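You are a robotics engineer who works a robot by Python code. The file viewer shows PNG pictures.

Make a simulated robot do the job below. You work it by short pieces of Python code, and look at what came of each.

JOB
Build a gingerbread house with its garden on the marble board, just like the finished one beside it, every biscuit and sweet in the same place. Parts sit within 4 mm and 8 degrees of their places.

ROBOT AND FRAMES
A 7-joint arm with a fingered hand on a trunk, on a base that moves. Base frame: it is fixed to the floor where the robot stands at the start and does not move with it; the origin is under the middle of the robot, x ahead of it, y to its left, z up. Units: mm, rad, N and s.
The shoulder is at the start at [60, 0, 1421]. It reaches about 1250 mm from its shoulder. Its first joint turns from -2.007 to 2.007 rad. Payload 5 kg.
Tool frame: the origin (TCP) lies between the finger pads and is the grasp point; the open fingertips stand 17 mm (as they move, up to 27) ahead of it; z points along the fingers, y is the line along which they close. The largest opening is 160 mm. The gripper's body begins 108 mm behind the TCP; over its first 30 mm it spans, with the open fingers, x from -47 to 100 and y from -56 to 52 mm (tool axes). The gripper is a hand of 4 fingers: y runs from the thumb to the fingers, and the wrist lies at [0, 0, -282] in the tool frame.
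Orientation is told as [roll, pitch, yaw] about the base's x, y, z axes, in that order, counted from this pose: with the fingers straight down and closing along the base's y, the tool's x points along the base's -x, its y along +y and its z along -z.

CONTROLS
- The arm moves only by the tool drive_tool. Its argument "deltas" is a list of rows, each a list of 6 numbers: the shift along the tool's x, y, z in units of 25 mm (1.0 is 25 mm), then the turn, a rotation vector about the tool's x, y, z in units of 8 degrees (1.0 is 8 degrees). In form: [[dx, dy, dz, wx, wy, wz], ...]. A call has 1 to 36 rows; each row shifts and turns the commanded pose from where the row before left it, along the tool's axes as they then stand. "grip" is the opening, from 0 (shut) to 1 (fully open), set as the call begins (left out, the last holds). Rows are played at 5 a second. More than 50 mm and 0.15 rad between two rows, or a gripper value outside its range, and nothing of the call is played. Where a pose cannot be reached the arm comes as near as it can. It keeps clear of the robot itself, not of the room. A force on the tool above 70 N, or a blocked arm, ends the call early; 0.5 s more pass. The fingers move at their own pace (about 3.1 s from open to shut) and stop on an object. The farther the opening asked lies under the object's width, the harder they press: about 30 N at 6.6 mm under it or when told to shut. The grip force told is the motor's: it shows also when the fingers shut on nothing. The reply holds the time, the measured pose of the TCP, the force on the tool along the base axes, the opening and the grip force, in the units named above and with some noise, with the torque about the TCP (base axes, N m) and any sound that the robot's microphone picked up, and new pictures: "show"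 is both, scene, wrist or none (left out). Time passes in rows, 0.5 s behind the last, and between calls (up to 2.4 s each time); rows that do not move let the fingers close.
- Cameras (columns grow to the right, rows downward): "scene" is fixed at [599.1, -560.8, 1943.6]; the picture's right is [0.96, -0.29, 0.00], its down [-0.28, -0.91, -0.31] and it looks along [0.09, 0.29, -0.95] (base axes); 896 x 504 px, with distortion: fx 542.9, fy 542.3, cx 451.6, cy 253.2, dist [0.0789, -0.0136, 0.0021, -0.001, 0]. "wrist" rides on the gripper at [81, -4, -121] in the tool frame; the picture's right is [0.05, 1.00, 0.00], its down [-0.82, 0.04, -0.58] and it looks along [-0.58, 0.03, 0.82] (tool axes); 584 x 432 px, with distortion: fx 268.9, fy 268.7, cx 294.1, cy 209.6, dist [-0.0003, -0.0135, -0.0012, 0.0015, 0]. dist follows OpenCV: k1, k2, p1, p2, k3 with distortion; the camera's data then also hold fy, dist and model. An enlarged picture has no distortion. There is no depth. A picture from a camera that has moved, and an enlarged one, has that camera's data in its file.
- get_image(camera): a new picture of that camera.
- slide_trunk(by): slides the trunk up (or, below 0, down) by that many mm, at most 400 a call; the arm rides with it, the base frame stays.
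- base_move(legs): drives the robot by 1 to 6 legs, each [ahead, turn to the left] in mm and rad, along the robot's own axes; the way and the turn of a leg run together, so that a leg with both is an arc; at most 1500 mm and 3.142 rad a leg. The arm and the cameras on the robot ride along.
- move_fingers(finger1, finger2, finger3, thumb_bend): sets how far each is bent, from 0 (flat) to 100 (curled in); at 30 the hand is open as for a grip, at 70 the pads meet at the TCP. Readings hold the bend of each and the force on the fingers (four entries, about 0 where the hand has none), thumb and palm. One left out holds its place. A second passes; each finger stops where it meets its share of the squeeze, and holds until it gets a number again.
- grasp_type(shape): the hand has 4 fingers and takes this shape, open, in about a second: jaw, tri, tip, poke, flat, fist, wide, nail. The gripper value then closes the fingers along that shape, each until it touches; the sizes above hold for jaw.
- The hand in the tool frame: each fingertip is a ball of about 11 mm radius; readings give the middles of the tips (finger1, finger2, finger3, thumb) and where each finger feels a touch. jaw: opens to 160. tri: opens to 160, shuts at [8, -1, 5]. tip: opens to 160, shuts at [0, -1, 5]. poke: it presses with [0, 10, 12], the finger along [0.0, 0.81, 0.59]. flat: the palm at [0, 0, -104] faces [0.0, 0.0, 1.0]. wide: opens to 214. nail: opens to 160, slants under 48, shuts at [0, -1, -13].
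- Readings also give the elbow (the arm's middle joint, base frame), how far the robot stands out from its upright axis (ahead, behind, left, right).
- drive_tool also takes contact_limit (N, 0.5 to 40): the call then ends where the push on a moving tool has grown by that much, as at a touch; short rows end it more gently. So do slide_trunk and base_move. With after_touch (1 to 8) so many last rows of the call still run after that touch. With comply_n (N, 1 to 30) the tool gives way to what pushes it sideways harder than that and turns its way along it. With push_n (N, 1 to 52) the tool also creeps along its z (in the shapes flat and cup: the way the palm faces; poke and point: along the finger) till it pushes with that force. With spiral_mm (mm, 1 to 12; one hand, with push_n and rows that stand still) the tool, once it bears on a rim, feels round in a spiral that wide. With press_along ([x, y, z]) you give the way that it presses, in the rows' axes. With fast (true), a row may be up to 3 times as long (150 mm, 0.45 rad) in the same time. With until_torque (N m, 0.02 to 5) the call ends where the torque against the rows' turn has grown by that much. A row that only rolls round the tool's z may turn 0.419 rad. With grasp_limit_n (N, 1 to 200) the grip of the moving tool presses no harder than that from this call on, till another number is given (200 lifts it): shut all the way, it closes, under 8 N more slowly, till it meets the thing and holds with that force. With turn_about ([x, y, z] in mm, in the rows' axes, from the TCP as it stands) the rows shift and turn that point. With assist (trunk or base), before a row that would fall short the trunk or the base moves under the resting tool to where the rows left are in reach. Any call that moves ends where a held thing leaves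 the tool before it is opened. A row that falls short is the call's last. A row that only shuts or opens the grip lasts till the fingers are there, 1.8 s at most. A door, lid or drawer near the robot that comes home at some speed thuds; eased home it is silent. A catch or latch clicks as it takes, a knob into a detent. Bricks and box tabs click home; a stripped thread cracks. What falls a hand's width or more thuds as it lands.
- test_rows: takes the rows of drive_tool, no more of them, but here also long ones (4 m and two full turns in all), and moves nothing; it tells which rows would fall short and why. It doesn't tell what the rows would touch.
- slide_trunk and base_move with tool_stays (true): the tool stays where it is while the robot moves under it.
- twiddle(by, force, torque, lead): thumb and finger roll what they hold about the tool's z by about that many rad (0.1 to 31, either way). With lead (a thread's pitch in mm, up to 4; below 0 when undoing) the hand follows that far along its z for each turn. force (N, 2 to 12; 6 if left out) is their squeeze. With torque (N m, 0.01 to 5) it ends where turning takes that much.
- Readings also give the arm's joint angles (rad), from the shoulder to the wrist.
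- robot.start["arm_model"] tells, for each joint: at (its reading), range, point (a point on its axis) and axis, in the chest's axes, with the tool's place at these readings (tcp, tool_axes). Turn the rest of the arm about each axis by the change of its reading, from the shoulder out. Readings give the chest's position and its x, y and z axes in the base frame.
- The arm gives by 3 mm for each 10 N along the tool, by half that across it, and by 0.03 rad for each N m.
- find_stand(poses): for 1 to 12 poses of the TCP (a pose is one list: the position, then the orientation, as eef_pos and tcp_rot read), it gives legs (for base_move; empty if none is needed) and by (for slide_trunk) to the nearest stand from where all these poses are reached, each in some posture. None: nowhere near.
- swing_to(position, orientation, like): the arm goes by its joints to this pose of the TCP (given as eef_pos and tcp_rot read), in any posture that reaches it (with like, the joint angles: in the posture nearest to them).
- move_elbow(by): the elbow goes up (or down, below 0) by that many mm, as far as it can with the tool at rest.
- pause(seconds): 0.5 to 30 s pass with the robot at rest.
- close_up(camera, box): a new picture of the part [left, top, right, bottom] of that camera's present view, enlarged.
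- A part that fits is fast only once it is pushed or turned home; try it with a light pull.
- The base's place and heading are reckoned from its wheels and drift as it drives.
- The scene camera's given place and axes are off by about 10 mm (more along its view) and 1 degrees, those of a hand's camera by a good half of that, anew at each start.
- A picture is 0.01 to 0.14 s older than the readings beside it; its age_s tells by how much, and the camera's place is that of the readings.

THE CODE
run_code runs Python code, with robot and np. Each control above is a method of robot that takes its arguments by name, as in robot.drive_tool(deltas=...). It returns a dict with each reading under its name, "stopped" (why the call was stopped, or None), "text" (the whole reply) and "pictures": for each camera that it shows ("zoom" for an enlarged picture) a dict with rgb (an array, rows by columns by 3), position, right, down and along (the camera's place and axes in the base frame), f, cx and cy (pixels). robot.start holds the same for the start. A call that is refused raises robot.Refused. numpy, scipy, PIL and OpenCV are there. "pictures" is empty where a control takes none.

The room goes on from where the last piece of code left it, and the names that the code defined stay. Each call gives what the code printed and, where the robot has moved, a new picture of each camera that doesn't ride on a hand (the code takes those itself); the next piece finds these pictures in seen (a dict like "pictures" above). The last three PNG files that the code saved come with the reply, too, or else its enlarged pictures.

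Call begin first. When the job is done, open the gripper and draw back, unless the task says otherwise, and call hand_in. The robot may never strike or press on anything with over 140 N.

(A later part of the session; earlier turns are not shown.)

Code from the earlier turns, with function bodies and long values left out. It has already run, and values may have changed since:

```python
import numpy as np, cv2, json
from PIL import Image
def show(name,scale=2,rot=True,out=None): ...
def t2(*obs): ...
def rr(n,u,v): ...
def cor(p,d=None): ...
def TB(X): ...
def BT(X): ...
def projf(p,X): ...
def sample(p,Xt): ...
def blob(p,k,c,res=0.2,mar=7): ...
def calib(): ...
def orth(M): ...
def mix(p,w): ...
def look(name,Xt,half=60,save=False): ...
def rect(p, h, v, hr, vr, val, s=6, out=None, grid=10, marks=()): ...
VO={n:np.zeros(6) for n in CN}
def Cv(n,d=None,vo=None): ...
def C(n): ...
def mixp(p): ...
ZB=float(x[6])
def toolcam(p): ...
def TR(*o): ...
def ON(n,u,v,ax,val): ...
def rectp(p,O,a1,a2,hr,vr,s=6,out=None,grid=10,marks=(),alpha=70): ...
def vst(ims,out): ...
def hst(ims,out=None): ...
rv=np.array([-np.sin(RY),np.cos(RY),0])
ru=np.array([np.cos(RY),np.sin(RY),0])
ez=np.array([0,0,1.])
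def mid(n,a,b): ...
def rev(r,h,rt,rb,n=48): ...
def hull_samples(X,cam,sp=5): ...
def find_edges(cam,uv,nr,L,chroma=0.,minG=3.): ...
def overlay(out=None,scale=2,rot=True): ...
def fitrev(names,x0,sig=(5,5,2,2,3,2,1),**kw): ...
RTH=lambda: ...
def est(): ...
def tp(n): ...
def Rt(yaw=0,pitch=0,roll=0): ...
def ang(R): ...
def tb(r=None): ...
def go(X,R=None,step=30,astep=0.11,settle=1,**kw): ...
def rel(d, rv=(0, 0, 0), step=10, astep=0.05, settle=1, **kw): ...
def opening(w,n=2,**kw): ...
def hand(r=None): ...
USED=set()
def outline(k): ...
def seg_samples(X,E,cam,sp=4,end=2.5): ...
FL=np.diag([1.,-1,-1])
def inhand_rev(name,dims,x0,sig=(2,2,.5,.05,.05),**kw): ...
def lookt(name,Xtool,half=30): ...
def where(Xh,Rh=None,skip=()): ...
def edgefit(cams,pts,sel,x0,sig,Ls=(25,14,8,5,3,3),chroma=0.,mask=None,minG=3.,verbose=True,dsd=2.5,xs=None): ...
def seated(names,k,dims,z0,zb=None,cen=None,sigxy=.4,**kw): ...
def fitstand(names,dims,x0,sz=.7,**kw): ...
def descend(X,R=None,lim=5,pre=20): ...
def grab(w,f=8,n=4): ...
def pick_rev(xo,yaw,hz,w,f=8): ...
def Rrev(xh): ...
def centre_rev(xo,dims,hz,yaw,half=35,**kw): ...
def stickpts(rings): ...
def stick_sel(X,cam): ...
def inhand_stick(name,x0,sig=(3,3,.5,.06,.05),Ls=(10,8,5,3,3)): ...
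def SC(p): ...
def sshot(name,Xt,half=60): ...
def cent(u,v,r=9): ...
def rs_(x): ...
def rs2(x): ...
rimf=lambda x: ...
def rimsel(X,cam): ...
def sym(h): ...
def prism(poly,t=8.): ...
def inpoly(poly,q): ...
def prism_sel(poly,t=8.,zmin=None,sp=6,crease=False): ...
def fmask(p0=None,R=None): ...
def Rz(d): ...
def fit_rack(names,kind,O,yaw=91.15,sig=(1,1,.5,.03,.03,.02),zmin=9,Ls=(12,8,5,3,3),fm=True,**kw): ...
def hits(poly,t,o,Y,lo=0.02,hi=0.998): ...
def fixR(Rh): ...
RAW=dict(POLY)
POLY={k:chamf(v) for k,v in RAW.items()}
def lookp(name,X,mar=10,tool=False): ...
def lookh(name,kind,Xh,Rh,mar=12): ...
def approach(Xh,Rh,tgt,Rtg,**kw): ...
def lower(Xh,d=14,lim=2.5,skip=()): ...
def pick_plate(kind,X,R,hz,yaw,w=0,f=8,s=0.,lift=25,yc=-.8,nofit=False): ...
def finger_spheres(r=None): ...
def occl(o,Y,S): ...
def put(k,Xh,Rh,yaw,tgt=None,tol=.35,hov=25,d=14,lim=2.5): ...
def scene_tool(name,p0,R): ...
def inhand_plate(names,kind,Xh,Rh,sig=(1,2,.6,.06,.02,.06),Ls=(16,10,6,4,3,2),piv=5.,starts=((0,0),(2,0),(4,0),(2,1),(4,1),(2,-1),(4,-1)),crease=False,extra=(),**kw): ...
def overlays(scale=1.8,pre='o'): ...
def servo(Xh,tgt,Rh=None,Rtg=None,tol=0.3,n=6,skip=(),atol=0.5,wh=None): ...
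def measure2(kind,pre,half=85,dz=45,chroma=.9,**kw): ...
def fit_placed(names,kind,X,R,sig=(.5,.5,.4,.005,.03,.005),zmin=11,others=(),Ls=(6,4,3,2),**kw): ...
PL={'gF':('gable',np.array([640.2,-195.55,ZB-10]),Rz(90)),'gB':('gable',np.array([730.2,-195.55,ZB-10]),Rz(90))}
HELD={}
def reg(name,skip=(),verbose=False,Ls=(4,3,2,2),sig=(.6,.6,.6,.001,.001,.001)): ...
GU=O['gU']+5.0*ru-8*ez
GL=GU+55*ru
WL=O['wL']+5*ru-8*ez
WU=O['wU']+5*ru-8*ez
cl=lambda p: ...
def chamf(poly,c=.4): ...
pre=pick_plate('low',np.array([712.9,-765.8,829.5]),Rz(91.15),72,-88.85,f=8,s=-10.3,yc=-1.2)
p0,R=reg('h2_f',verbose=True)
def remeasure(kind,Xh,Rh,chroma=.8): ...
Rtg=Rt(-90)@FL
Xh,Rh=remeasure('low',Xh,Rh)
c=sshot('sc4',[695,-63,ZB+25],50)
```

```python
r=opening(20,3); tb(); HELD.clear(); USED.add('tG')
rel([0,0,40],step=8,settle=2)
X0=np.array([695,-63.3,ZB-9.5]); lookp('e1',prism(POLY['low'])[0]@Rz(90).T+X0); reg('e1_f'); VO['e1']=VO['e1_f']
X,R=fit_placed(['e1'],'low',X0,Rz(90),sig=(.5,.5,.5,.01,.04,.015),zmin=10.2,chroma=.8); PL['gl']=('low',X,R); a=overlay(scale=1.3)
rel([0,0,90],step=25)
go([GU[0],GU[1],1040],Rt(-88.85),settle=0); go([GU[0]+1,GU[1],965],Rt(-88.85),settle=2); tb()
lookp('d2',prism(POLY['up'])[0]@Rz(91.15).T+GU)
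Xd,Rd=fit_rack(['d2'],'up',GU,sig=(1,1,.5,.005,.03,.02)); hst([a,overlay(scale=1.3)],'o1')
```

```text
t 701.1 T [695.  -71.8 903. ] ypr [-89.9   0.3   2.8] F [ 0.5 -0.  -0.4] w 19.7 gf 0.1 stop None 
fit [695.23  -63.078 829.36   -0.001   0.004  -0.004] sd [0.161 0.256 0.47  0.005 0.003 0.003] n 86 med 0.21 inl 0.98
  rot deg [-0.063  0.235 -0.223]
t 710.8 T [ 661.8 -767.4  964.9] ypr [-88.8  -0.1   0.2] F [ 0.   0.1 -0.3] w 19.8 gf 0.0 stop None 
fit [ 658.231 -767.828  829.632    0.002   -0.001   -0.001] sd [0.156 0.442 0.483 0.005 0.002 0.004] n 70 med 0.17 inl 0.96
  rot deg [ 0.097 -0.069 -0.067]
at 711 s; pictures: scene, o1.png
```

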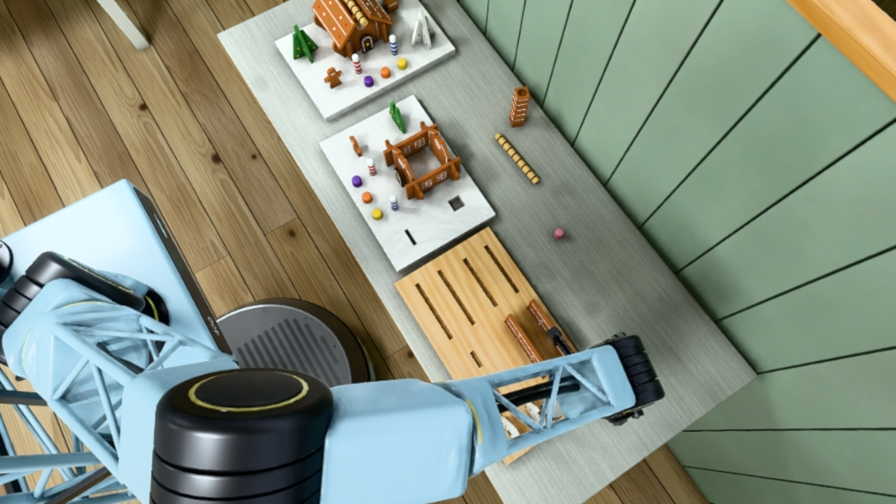

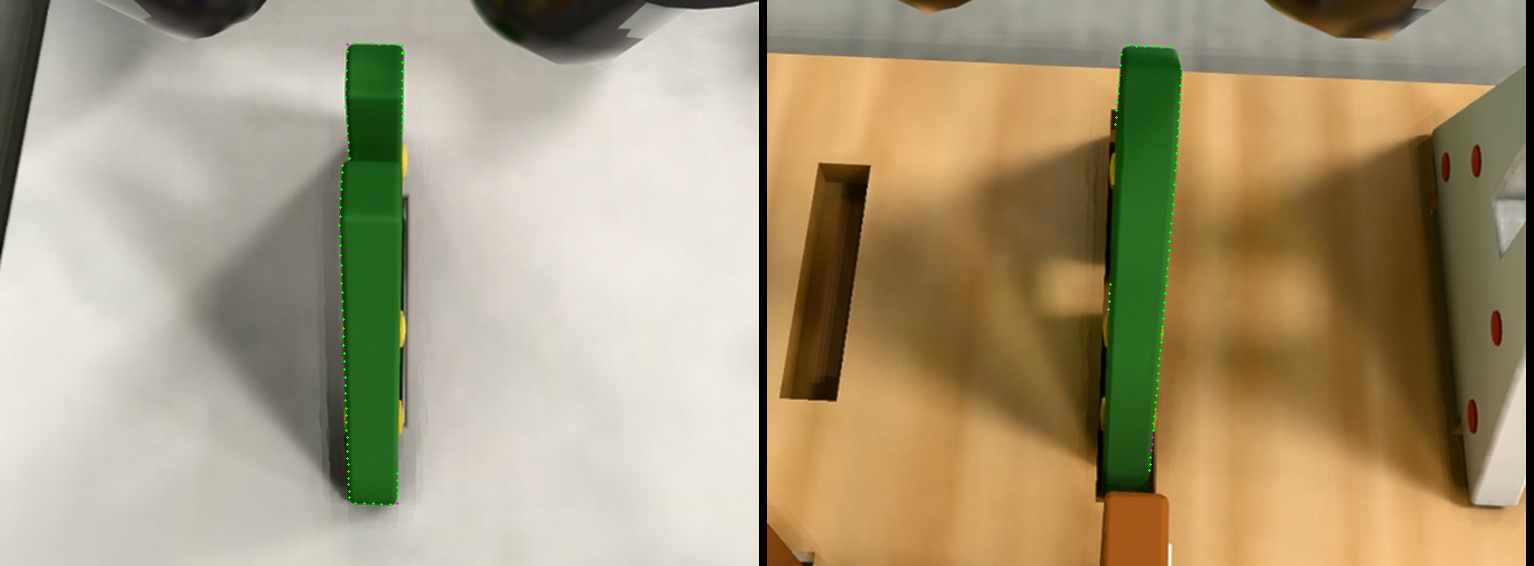

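```python
pre=pick_plate('up',np.array([658.2,-767.3,829.5]),Rz(91.15),83,-88.85,f=8,yc=-1.0); print(pre[0])
rel([0,0,140],step=20)
go([690,-200,1075],Rt(-60),step=25,settle=0); go([695,-63,1070],Rt(0,0,2.7),step=25,astep=.08,settle=0)
go([700,-50,1005],Rt(0,0,2.7),step=15,settle=2,contact_limit=6); tb(); hand()
lookh('h2','up',*pre)
Xh,Rh=inhand_plate(['h2'],'up',*pre,chroma=.8); HELD.update(kind='up',X=Xh,R=Rh); hst([pick_plate.im,overlay(scale=1.7)],'o1')
p0,R=reg('h2_f',verbose=True); overlay('o2',1.5)
c=sshot('sc2',p0+R@Xh+[0,0,10],65); Image.fromarray(c['rgb']).save('o3.png')
```

```text
t 714.1 T [ 659.1 -766.6  912.9] ypr [-88.8   0.2  -0.3] F [-0.6 -0.2 -0.2] w 19.8 gf 0.1 stop None 
fit [ 656.875 -767.692  829.615    0.005   -0.001    0.   ] sd [0.144 0.527 0.38  0.007 0.002 0.003] n 82 med 0.18 inl 0.91
  rot deg [ 0.302 -0.041  0.016]
  in tool [-1.129 -2.252  4.931]
fit [ 657.984 -767.418  829.563    0.002   -0.003    0.008] sd [0.135 0.526 0.381 0.007 0.002 0.003] n 81 med 0.17 inl 0.91
  rot deg [ 0.109 -0.149  0.485]
  in tool [ 0.001 -0.641  6.113]
   tips [[30.5, 121.6, -13.0], [0.2, 21.0, 5.4], [-29.4, 124.9, -14.6], [0.1, -23.0, 3.9]] touch None ff [0.0, 0.0, 0.0, 0.0, 0.0, 0.0]
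t 717.5 T [ 658.7 -767.4  913.4] ypr [-88.8   0.1  -0.3] F [-0.2  0.5 -0.1] w 3.2 gf 7.7 stop None 
   tips [[29.9, 98.6, 2.6], [-0.7, 12.8, 5.7], [-30.1, 96.4, 3.5], [0.1, -14.3, 4.3]] touch [None, [0.7, 3.6, 6.1], None, [-0.6, -3.5, 4.0]] ff [0.0, 7.2, 0.0, 0.0, 7.1, 0.0]
t 719.7 T [ 657.3 -768.3  939. ] ypr [-88.8   0.1  -0.3] F [0.  0.1 0.4] w 3.2 gf 8.1 stop None 
   tips [[30.6, 95.4, 5.1], [-0.7, 12.8, 5.7], [-30.1, 93.6, 5.1], [0.1, -14.3, 4.3]] touch [None, [0.1, 4.0, 6.6], None, [0.3, -3.5, 3.9]] ff [0.1, 7.3, 0.0, 0.0, 7.1, 0.1]
[ 0.008 -0.109 84.111]
t 733.6 T [ 700.3  -50.  1005.8] ypr [-0.2  0.   2.4] F [-0.8  0.3 -0.2] w 3.2 gf 8.3 stop None 
   tips [[30.6, 95.4, 5.1], [-0.7, 12.8, 5.7], [-30.2, 94.7, 4.4], [0.1, -14.3, 4.3]] touch [None, [-0.2, 3.2, 5.8], None, [0.0, -4.2, 4.5]] ff [0.0, 7.0, 0.0, 0.0, 7.0, 0.0]
  bottom [ 0.447 -3.615 83.818] rot [2.857 0.459 0.239] score 77.9 n 120 med 0.17
fit [ 0.111 -0.289  0.813  0.     0.     0.   ] sd [0.223 0.226 0.174 0.001 0.001 0.001] n 188 med 0.23 inl 0.95
at 734 s; pictures: scene, o1.png, o2.png, o3.png
```

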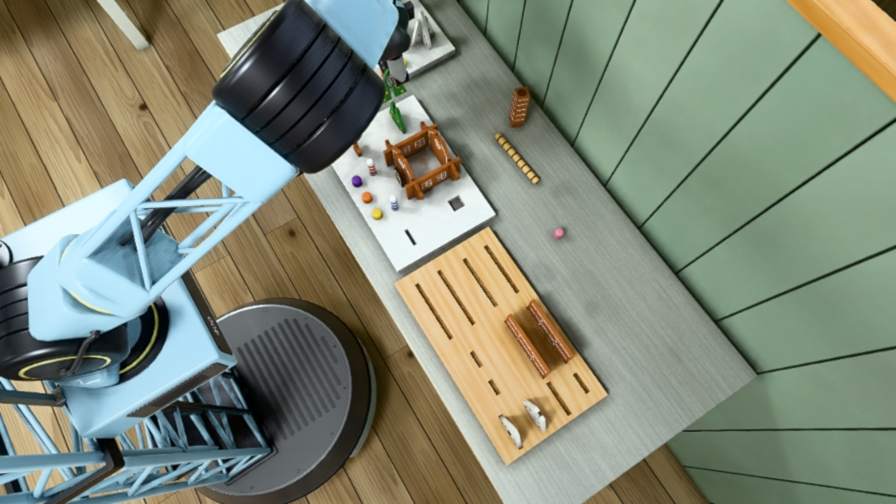

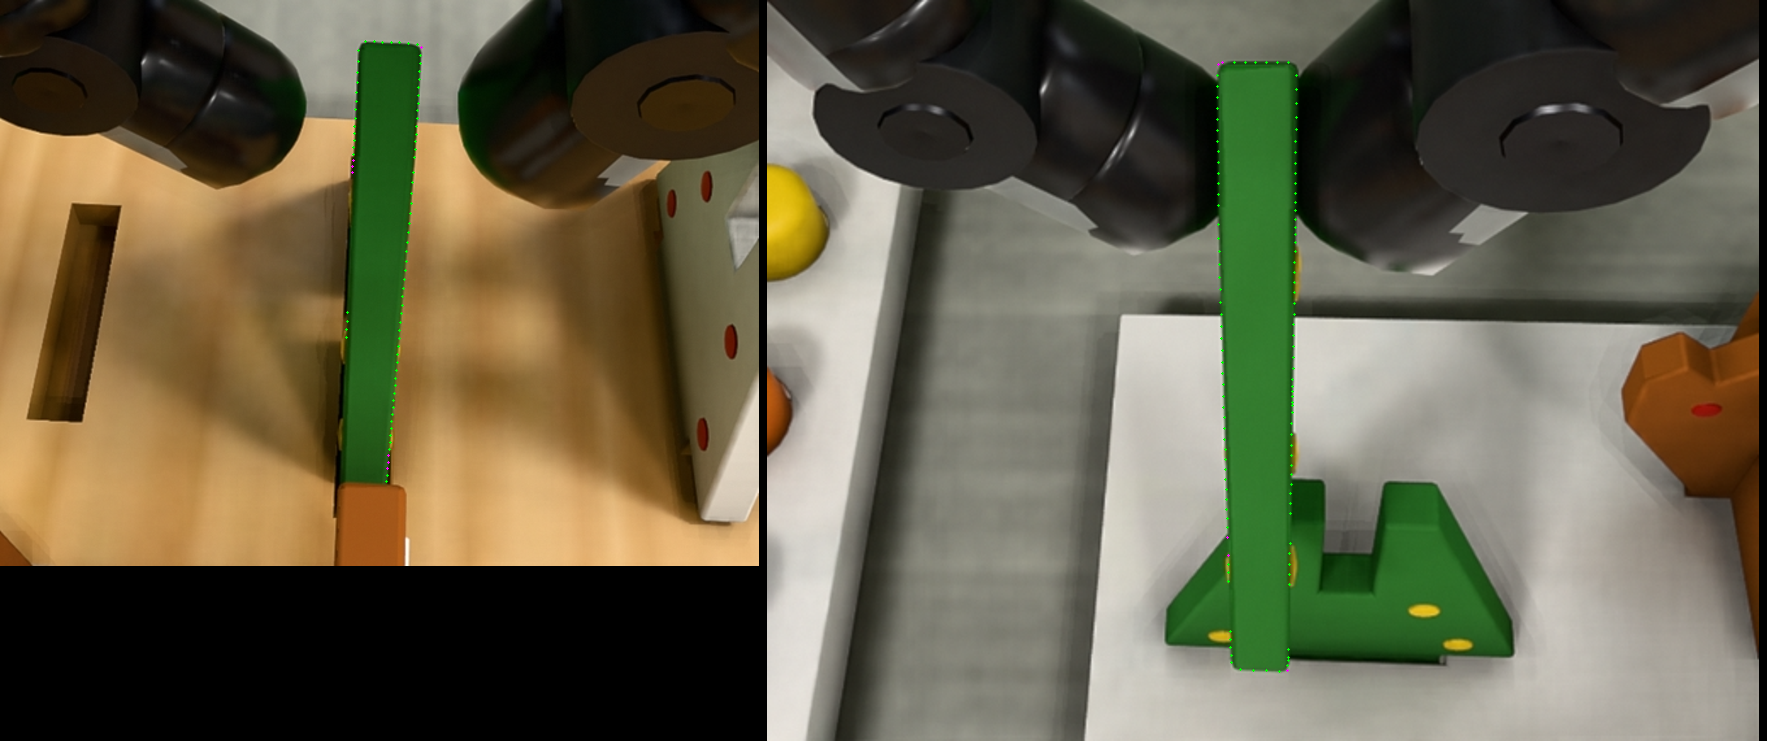

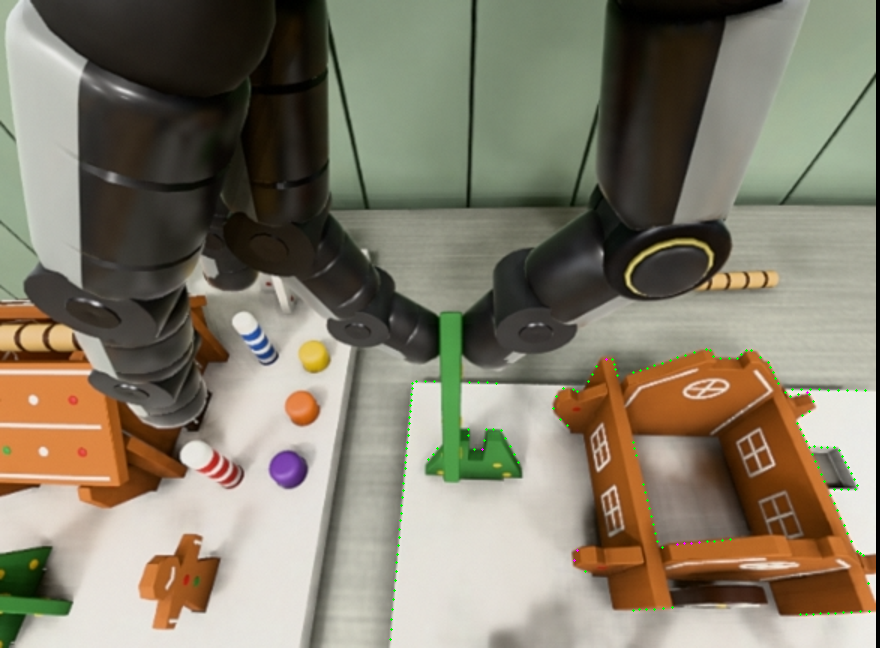

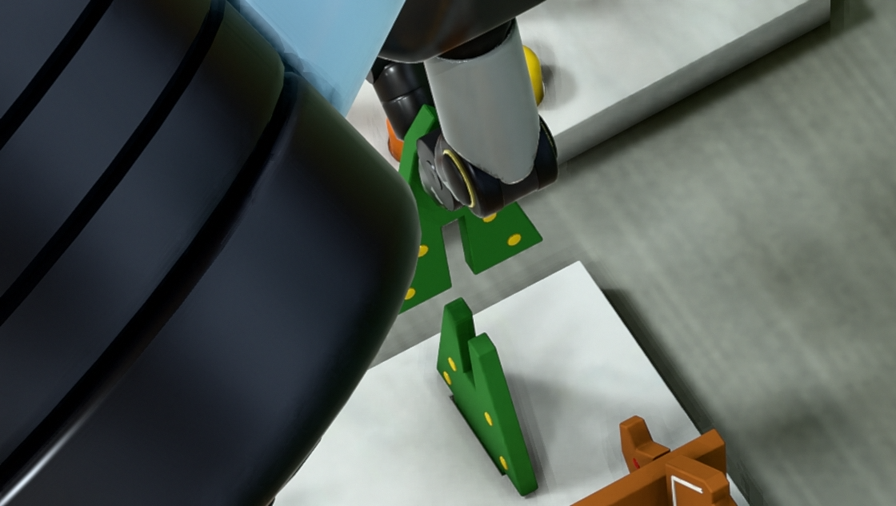

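```python
def cross(key,Xh,Rh,yaw):
    _,X,R=PL[key]; c=X+R@[0,0,55]; Rtg=Rt(yaw)@FL; print('centre',c)
    servo(Xh,[c[0],c[1],ZB+74],Rh,Rtg,tol=.45,atol=np.array([.5,.6,.6]))
    r=rel([0,0,-33],step=3,contact_limit=2.5); tb()
    if r['stopped']: return where(Xh)[0]
    servo(Xh,[c[0],c[1],ZB+40],Rh,Rtg,tol=.4,atol=np.array([.5,.6,.6]))
    r=rel([0,0,-18],step=1,contact_limit=2.5); tb(); X=where(Xh)[0]; print(X)
    if r['stopped']: return X
    r=rel([0,0,-24],step=1,contact_limit=2.5); tb(); hand(); X=where(Xh)[0]; print(X,'height',X[2]-ZB); return X
X=cross('gl',Xh,Rh,0)
lookh('h3','up',Xh,Rh,25); show('h3',out='o1',scale=1.5)
c=sshot('sc4',[695,-63,ZB+40],55); Image.fromarray(c['rgb']).save('o2.png')
```

```text
centre [695.456 -63.018 884.36 ]
  err [ 4.31 13.41  7.9 ] rot [-0.47  0.36 -0.4 ] n 190
  err [ 0.65 -0.81  0.31] rot [-0.4   0.28 -0.43] n 199
  err [-0.15 -0.23  0.2 ] rot [-0.4   0.34 -0.4 ] n 199
t 738.4 T [696.1 -63.9 963.3] ypr [-0.1 -0.1  2.4] F [-0.1 -0.9  0.2] w 3.2 gf 7.8 stop None 
  err [-0.72  0.16  0.4 ] rot [-0.47  0.36 -0.36] n 165
  err [ 0.52 -0.05  0.4 ] rot [-0.44  0.34 -0.37] n 165
  err [ 0.5  -0.06  0.44] rot [-0.45  0.33 -0.37] n 167
  err [-0.13  0.69 -0.06] rot [-0.46  0.32 -0.36] n 159
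  err [-0.14  0.66 -0.05] rot [-0.45  0.32 -0.36] n 159
  err [-0.67 -0.11 -0.21] rot [-0.45  0.32 -0.35] n 160
  err [ 0.48 -0.59  0.63] rot [-0.39  0.35 -0.36] n 168
t 747.2 T [695.6 -62.5 945.2] ypr [-0.1 -0.1  2.4] F [ 0.7  0.6 -1.3] w 3.5 gf 7.7 stop None 
[695.257 -62.395 860.703]
t 752.0 T [696.4 -62.5 926.8] ypr [-0.1 -0.1  2.4] F [-1.   0.6  0.8] w 4.1 gf 8.5 stop stopped in row 21: the force on the tool changed by as much as was asked; the commanded pose now lies on the row's line, as far along as the tool got 
   tips [[29.7, 93.5, 4.6], [-0.7, 12.8, 5.7], [-30.2, 94.7, 4.4], [0.1, -14.3, 4.3]] touch [None, [0.0, 3.9, 6.6], None, [0.0, -4.3, 4.8]] ff [0.0, 9.7, 0.0, 0.0, 8.7, 0.1]
[695.618 -61.842 842.61 ] height 3.7356579404013246
at 752 s; pictures: scene, o1.png, o2.png
```

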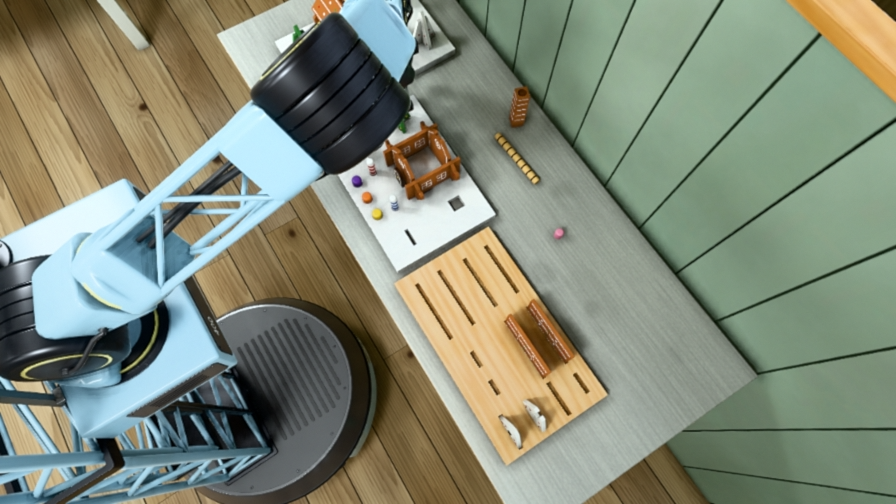

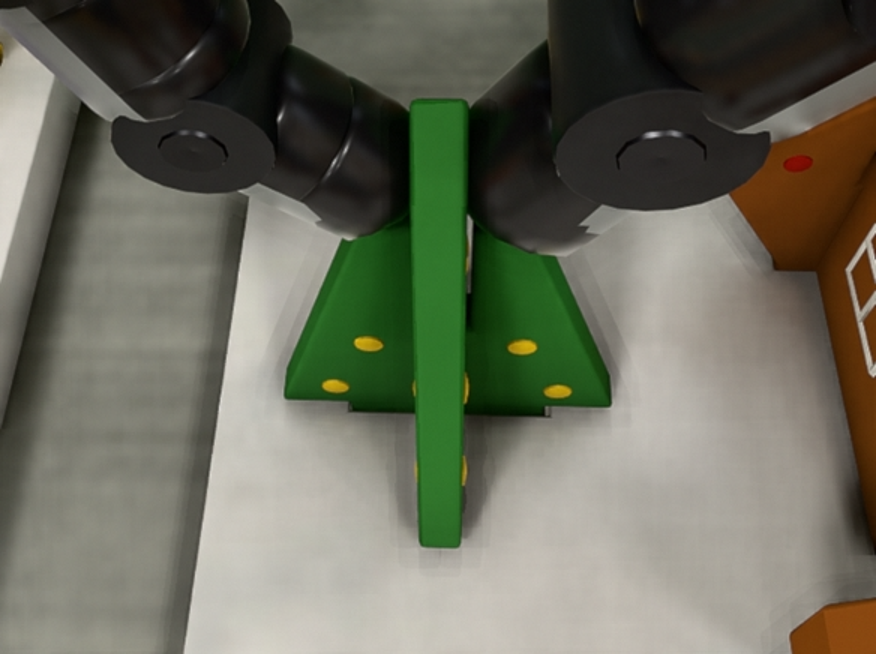

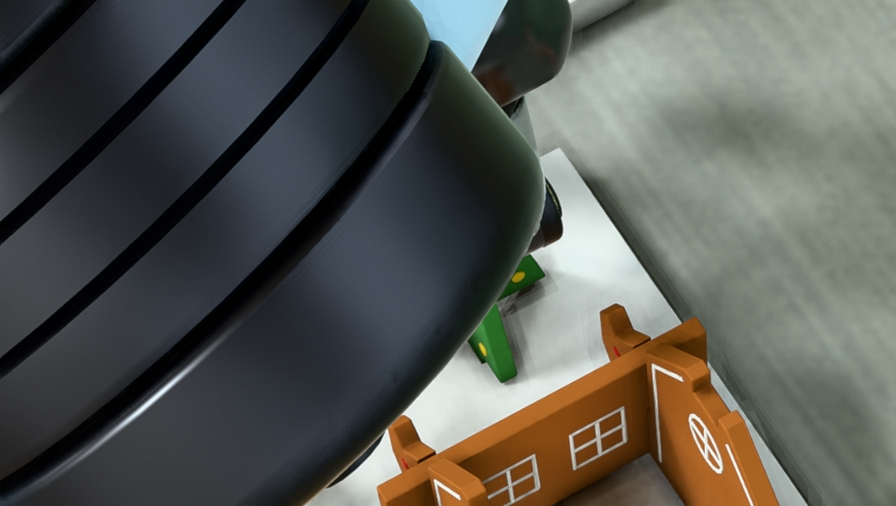

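```python
rel([0,0,1.5]); r=opening(20,3); tb(); HELD.clear()
rel([0,0,35],step=8,settle=1); opening(60)
go([690,-85,1000],Rt(-35,0),settle=2)
X0=np.array([695.4,-62.8,ZB]); lookp('e1',np.vstack([prism(POLY['up'])[0]+X0,prism(POLY['low'])[0]@Rz(90).T+X0])); reg('e1_f'); VO['e1']=VO['e1_f']
X,R=fit_placed(['e1'],'up',X0,Rz(0),sig=(.7,.7,3,.03,.02,.03),zmin=-1,others=[PL['gl']],chroma=.8,Ls=(14,8,5,3,2)); PL['gu']=('up',X,R); overlay('o1',1.6)
```

```text
t 754.9 T [696.4 -61.8 927.1] ypr [-0.1 -0.1  2.4] F [ 0.2  0.1 -0.9] w 20.8 gf 0.0 stop None 
fit [695.631 -63.544 840.252  -0.019   0.      0.024] sd [0.346 0.472 2.249 0.006 0.01  0.015] n 53 med 0.24 inl 0.79
  rot deg [-1.099  0.025  1.4  ]
at 760 s; pictures: scene, o1.png
```

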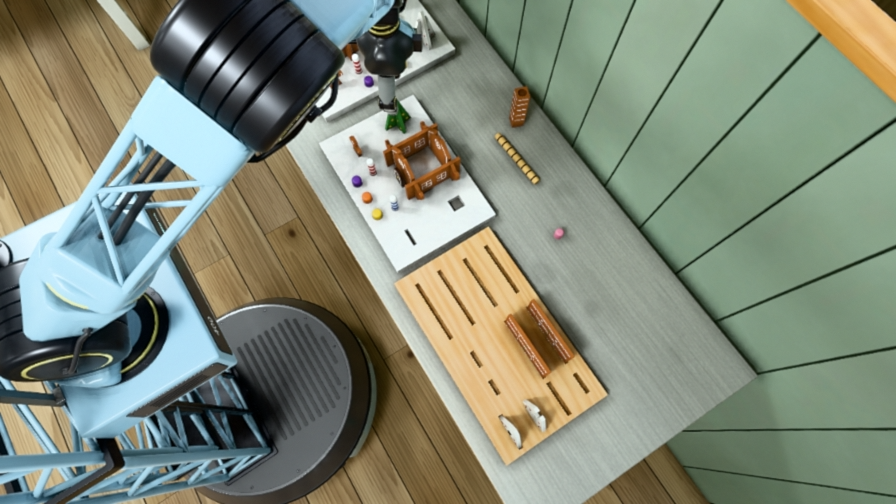

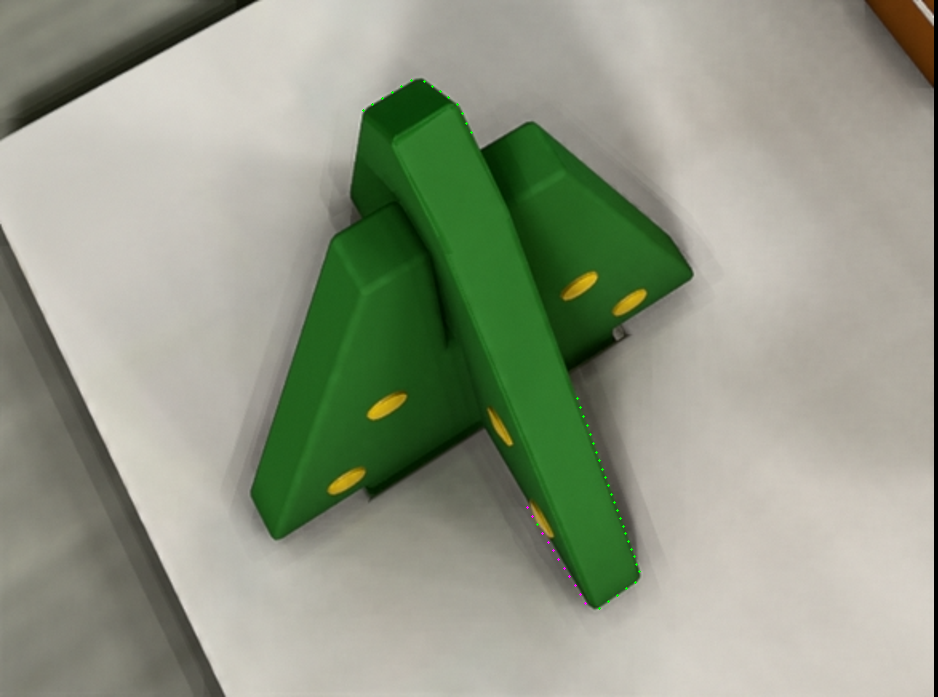

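```python
del PL['gu']; GUfinal=('up',X,R)
rel([0,0,50],step=25); opening(18)
go([WL[0],WL[1],1040],Rt(-88.85),settle=0); go([WL[0]+1,WL[1]-10,955],Rt(-88.85),settle=2); tb()
lookp('d2',prism(POLY['low'])[0]@Rz(91.15).T+WL)
Xd,Rd=fit_rack(['d2'],'low',WL,zmin=10.2,sig=(1,1,.5,.005,.03,.02)); a=overlay(scale=1.3)
if np.linalg.norm(Xd-WL)<2.5:
    pre=pick_plate('low',(Xd+WL)/2,Rz(91.15),72,-88.85,f=8,s=-10.3,yc=-1.2); print(pre[0])
    rel([0,0,70],step=20)
    go([570,-470,1000],Rt(-90,0,2.6),step=25,settle=2); tb(); hand()
    lookh('h2','low',*pre)
    Xh,Rh=inhand_plate(['h2'],'low',*pre,chroma=.5); HELD.update(kind='low',X=Xh,R=Rh); hst([a,overlay(scale=1.7)],'o1')
else: a.save('o1.png')
```

```text
t 769.8 T [ 599.3 -778.1  955.9] ypr [-89.   -0.1  -0.2] F [-0.8  0.4  0.2] w 18.0 gf 0.0 stop None 
fit [ 598.302 -769.272  829.509   -0.      -0.002    0.001] sd [0.173 0.221 0.468 0.004 0.003 0.004] n 84 med 0.29 inl 0.9
  rot deg [-0.016 -0.128  0.074]
t 773.2 T [ 599.2 -778.8  901.7] ypr [-89.    0.2   0.3] F [-1.5  0.9  0. ] w 18.0 gf 0.0 stop None 
fit [ 597.433 -768.155  829.527   -0.001   -0.002    0.003] sd [0.097 0.233 0.374 0.007 0.002 0.002] n 113 med 0.26 inl 0.95
  rot deg [-0.052 -0.104  0.187]
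  in tool [ 0.271 -1.668  4.841]
   tips [[29.3, 124.9, -15.2], [0.1, 20.0, 5.6], [-30.0, 125.5, -14.4], [-0.1, -22.4, 3.8]] touch None ff [0.0, 0.0, 0.0, 0.1, 0.1, 0.0]
t 775.7 T [ 599.3 -778.9  901.6] ypr [-89.    0.2   0.3] F [0.3 0.4 0. ] w 4.7 gf 7.6 stop None 
   tips [[30.2, 95.2, 4.4], [0.1, 13.4, 6.4], [-30.3, 94.7, 5.1], [-0.2, -14.6, 3.7]] touch [None, [0.4, 4.4, 5.1], None, [-0.2, -2.9, 3.6]] ff [0.0, 7.0, 0.0, 0.1, 6.9, 0.0]
t 778.1 T [ 599.5 -779.1  927.2] ypr [-89.    0.2   0.3] F [-0.6  0.1 -0.5] w 4.7 gf 7.6 stop None 
   tips [[30.2, 95.2, 4.4], [0.1, 13.4, 6.4], [-30.3, 94.7, 5.1], [0.1, -12.8, 3.7]] touch [None, [-0.4, 5.4, 5.0], None, [-0.2, -2.6, 3.8]] ff [0.0, 7.0, 0.1, 0.1, 7.0, 0.0]
[10.308 -2.044 71.88 ]
t 782.6 T [ 569.6 -469.1  998.4] ypr [-89.7  -0.2   2.4] F [ 0.6  0.4 -1. ] w 3.4 gf 7.7 stop None 
   tips [[30.2, 95.2, 4.4], [0.1, 13.4, 6.4], [-30.3, 94.7, 5.1], [0.1, -12.8, 3.7]] touch [None, [0.0, 5.0, 5.6], None, [-0.2, -3.6, 5.7]] ff [0.1, 7.0, 0.0, 0.0, 7.0, 0.0]
  bottom [ 9.575 -2.82  71.801] rot [ 3.226 -0.692  0.046] score 84.4 n 123 med 0.29
at 783 s; pictures: scene, o1.png
```

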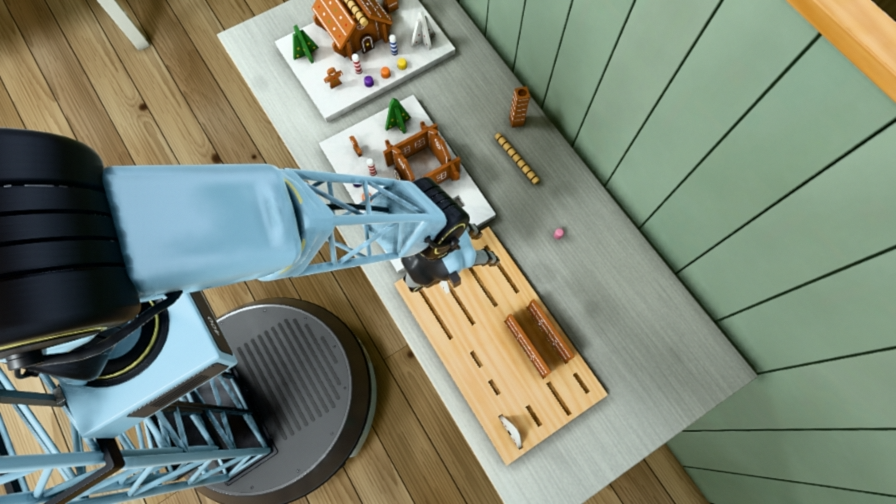

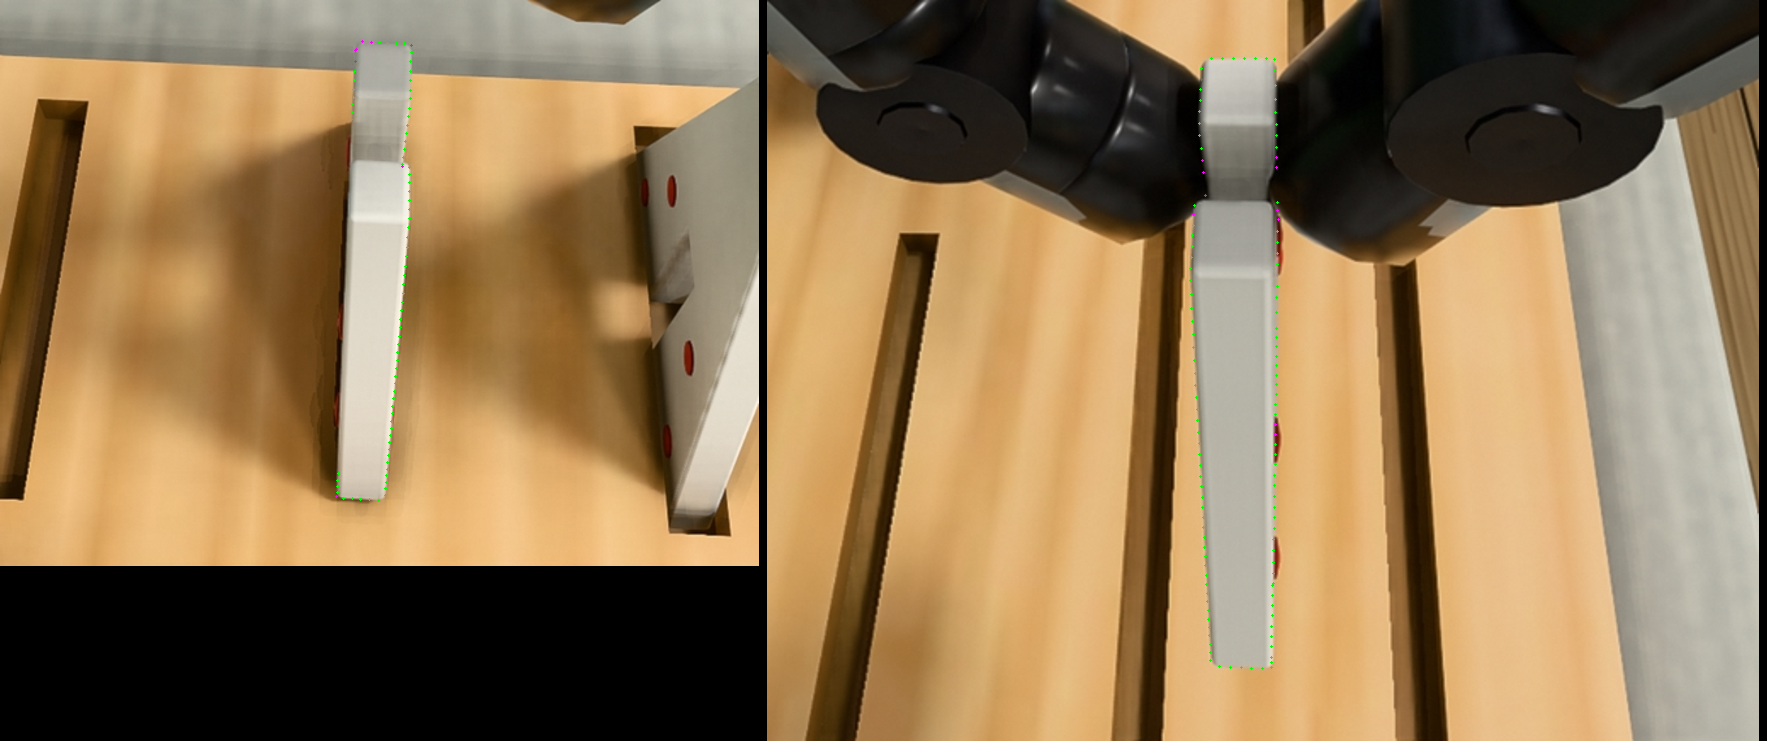

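```python
Rtg=Rt(-90)@FL
approach(Xh,Rh,[578.35,-323.7,ZB+85],Rtg,step=20)
approach(Xh,Rh,[578.35,-323.7,ZB+14],Rtg,step=10,contact_limit=4); tb(); hand()
X=put('tW',Xh,Rh,-90,hov=0); overlay('o1',1.5)
c=sshot('sc4',[578,-324,ZB+25],50); Image.fromarray(c['rgb']).save('o2.png')
```

```text
t 787.9 T [ 576.9 -333.1  925.6] ypr [-90.    0.7   3.4] F [-0.1 -0.7  0.4] w 3.6 gf 8.4 stop None 
   tips [[30.2, 95.2, 4.4], [0.1, 13.4, 6.4], [-30.3, 94.7, 5.1], [0.1, -12.8, 3.7]] touch [None, [-0.3, 4.5, 5.3], None, [0.9, -2.8, 5.1]] ff [0.0, 6.9, 0.1, 0.0, 7.0, 0.1]
  err [ 0.6   0.86 11.76] rot [-0.04 -0.13 -0.04] n 104
  err [ 0.8   0.21 -0.61] rot [ 0.   -0.13 -0.11] n 53
  err [ 0.83  0.16 -0.58] rot [-0.   -0.13 -0.11] n 53
  err [-0.61  0.06  0.62] rot [-0.01 -0.07 -0.15] n 54
  err [-0.14 -0.35  1.06] rot [ 0.05 -0.14 -0.11] n 55
  err [ 0.55 -0.47 -0.9 ] rot [ 0.03 -0.12 -0.15] n 53
  err [-0.6   0.34  0.69] rot [-0.1  -0.09 -0.14] n 54
t 796.6 T [ 576.9 -333.1  901.6] ypr [-90.1   0.7   3.3] F [ 0.1 -0.9  0.5] w 3.6 gf 8.1 stop stopped in row 15: the force on the tool changed by as much as was asked; the commanded pose now lies on the row's line, as far along as the tool got 
   tips [[30.2, 95.2, 4.4], [0.1, 13.4, 6.4], [-30.3, 94.7, 5.1], [0.1, -12.8, 3.7]] touch [None, [1.0, 4.8, 4.5], None, [0.1, -3.2, 5.1]] ff [0.1, 7.7, 0.1, 0.1, 7.7, 0.1]
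   torque [-0.04, -0.01, 0.02]
  bottom now [ 578.225 -323.403  828.883] depth 10.0
at 797 s; pictures: scene, o1.png, o2.png
```

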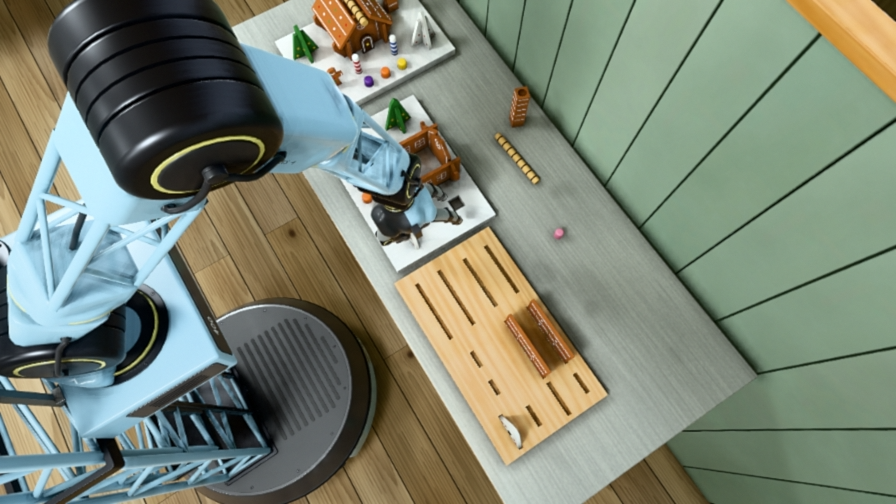

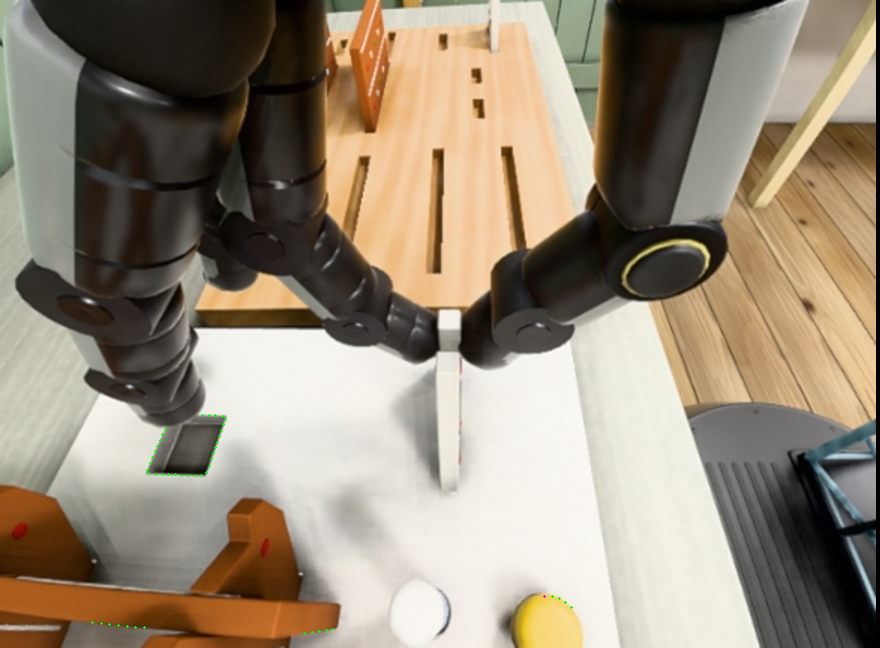

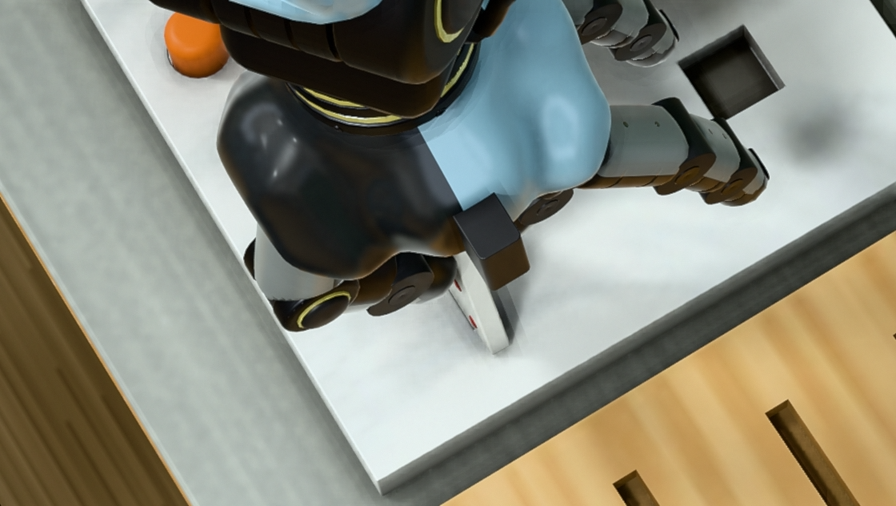

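```python
r=opening(20,3); tb(); HELD.clear(); USED.add('tW')
rel([0,0,40],step=8,settle=1); rel([0,25,10],step=15,settle=2)
X0=np.array([578.35,-323.7,ZB-9.7]); lookp('e1',prism(POLY['low'])[0]@Rz(90).T+X0); reg('e1_f',verbose=True); VO['e1']=VO['e1_f']
X,R=fit_placed(['e1'],'low',X0,Rz(90),sig=(.5,.5,.4,.005,.04,.015),zmin=10.2,chroma=0); WLp=('low',X,R); a=overlay(scale=1.3)
rel([0,0,60],step=25)
go([WU[0],WU[1],1020],Rt(-88.85),settle=0); go([WU[0]+1,WU[1],965],Rt(-88.85),settle=2); tb()
lookp('d2',prism(POLY['up'])[0]@Rz(91.15).T+WU)
Xd,Rd=fit_rack(['d2'],'up',WU,sig=(1,1,.5,.005,.03,.02)); hst([a,overlay(scale=1.3)],'o1')
if np.linalg.norm(Xd-WU)<2.5:
    pre=pick_plate('up',(Xd+WU)/2,Rz(91.15),84,-88.85,f=8,yc=-1.0); print(pre[0])
    rel([0,0,100],step=20)
    go([600,-470,1030],Rt(-180,0,2.8),step=25,astep=.08,settle=2); tb(); hand()
    lookh('h2','up',*pre)
    Xh,Rh=inhand_plate(['h2'],'up',*pre,chroma=.5); HELD.update(kind='up',X=Xh,R=Rh); overlay('o2',1.7)
```

```text
t 799.1 T [ 577.  -333.1  901.5] ypr [-90.1   0.7   3.3] F [0.4 0.2 0.3] w 21.5 gf 0.0 stop None 
fit [ 1.209 -0.654 -0.069  0.     0.    -0.   ] sd [0.178 0.163 0.102 0.001 0.001 0.001] n 461 med 0.07 inl 0.98
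fit [ 578.575 -323.544  829.194    0.001   -0.006    0.009] sd [0.181 0.29  0.36  0.004 0.003 0.004] n 86 med 0.34 inl 0.78
  rot deg [ 0.03  -0.328  0.534]
t 807.4 T [ 543.7 -769.6  965. ] ypr [-88.6  -0.3   0. ] F [ 1.1  0.1 -0.2] w 21.5 gf 0.2 stop None 
fit [ 542.64  -769.082  829.527    0.      -0.001    0.002] sd [0.142 0.691 0.489 0.005 0.002 0.004] n 66 med 0.12 inl 1.0
  rot deg [ 0.016 -0.074  0.128]
t 810.7 T [ 543.8 -769.8  913.9] ypr [-88.6   0.2  -0.1] F [-0.  -0.1  0.2] w 21.5 gf 0.2 stop None 
fit [ 541.968 -769.493  829.655    0.007   -0.002    0.001] sd [0.126 0.537 0.382 0.007 0.002 0.003] n 82 med 0.19 inl 0.95
  rot deg [ 0.397 -0.11   0.048]
  in tool [-0.132 -1.822  4.766]
fit [ 542.676 -769.052  829.717    0.003    0.      -0.   ] sd [0.336 0.528 0.372 0.007 0.004 0.009] n 118 med 0.43 inl 0.84
  rot deg [ 0.165  0.007 -0.   ]
  in tool [ 0.491 -0.202  4.487]
   tips [[30.5, 124.5, -14.9], [-0.1, 20.9, 6.7], [-30.3, 123.3, -15.0], [0.2, -23.3, 3.9]] touch None ff [0.0, 0.1, 0.0, 0.0, 0.0, 0.1]
t 814.5 T [ 543.3 -769.2  913.5] ypr [-88.6   0.2   0.1] F [-0.8  0.3  0.2] w 4.6 gf 7.9 stop None 
   tips [[30.9, 96.6, 3.7], [0.1, 12.5, 6.2], [-29.9, 93.3, 4.6], [0.0, -13.4, 4.6]] touch [None, [0.0, 4.0, 6.2], None, [-0.3, -3.6, 4.6]] ff [0.1, 7.2, 0.1, 0.0, 7.0, 0.0]
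t 816.7 T [ 543.7 -770.4  940.2] ypr [-88.6   0.1   0.1] F [ 0.7 -0.1 -0.8] w 4.7 gf 7.9 stop None 
   tips [[30.0, 94.2, 4.5], [0.1, 12.5, 6.2], [-29.9, 93.3, 4.6], [0.0, -13.4, 4.6]] touch [None, [0.1, 3.5, 5.9], None, [0.2, -4.3, 3.8]] ff [0.0, 7.1, 0.0, 0.1, 7.2, 0.0]
[ 0.474 -0.155 83.487]
t 822.8 T [ 601.3 -469.3 1029.3] ypr [-180.     0.     2.7] F [ 0.7  0.1 -0.5] w 4.7 gf 8.0 stop None 
   tips [[30.0, 94.2, 4.5], [0.1, 12.5, 6.2], [-29.9, 93.3, 4.6], [0.0, -13.4, 4.6]] touch [None, [-0.2, 3.3, 5.5], None, [0.3, -4.1, 4.3]] ff [0.0, 7.0, 0.0, 0.0, 7.0, 0.0]
  bottom [ 0.274 -4.255 83.045] rot [3.484 0.345 0.212] score 89.0 n 116 med 0.23
at 823 s; pictures: scene, o1.png, o2.png
```

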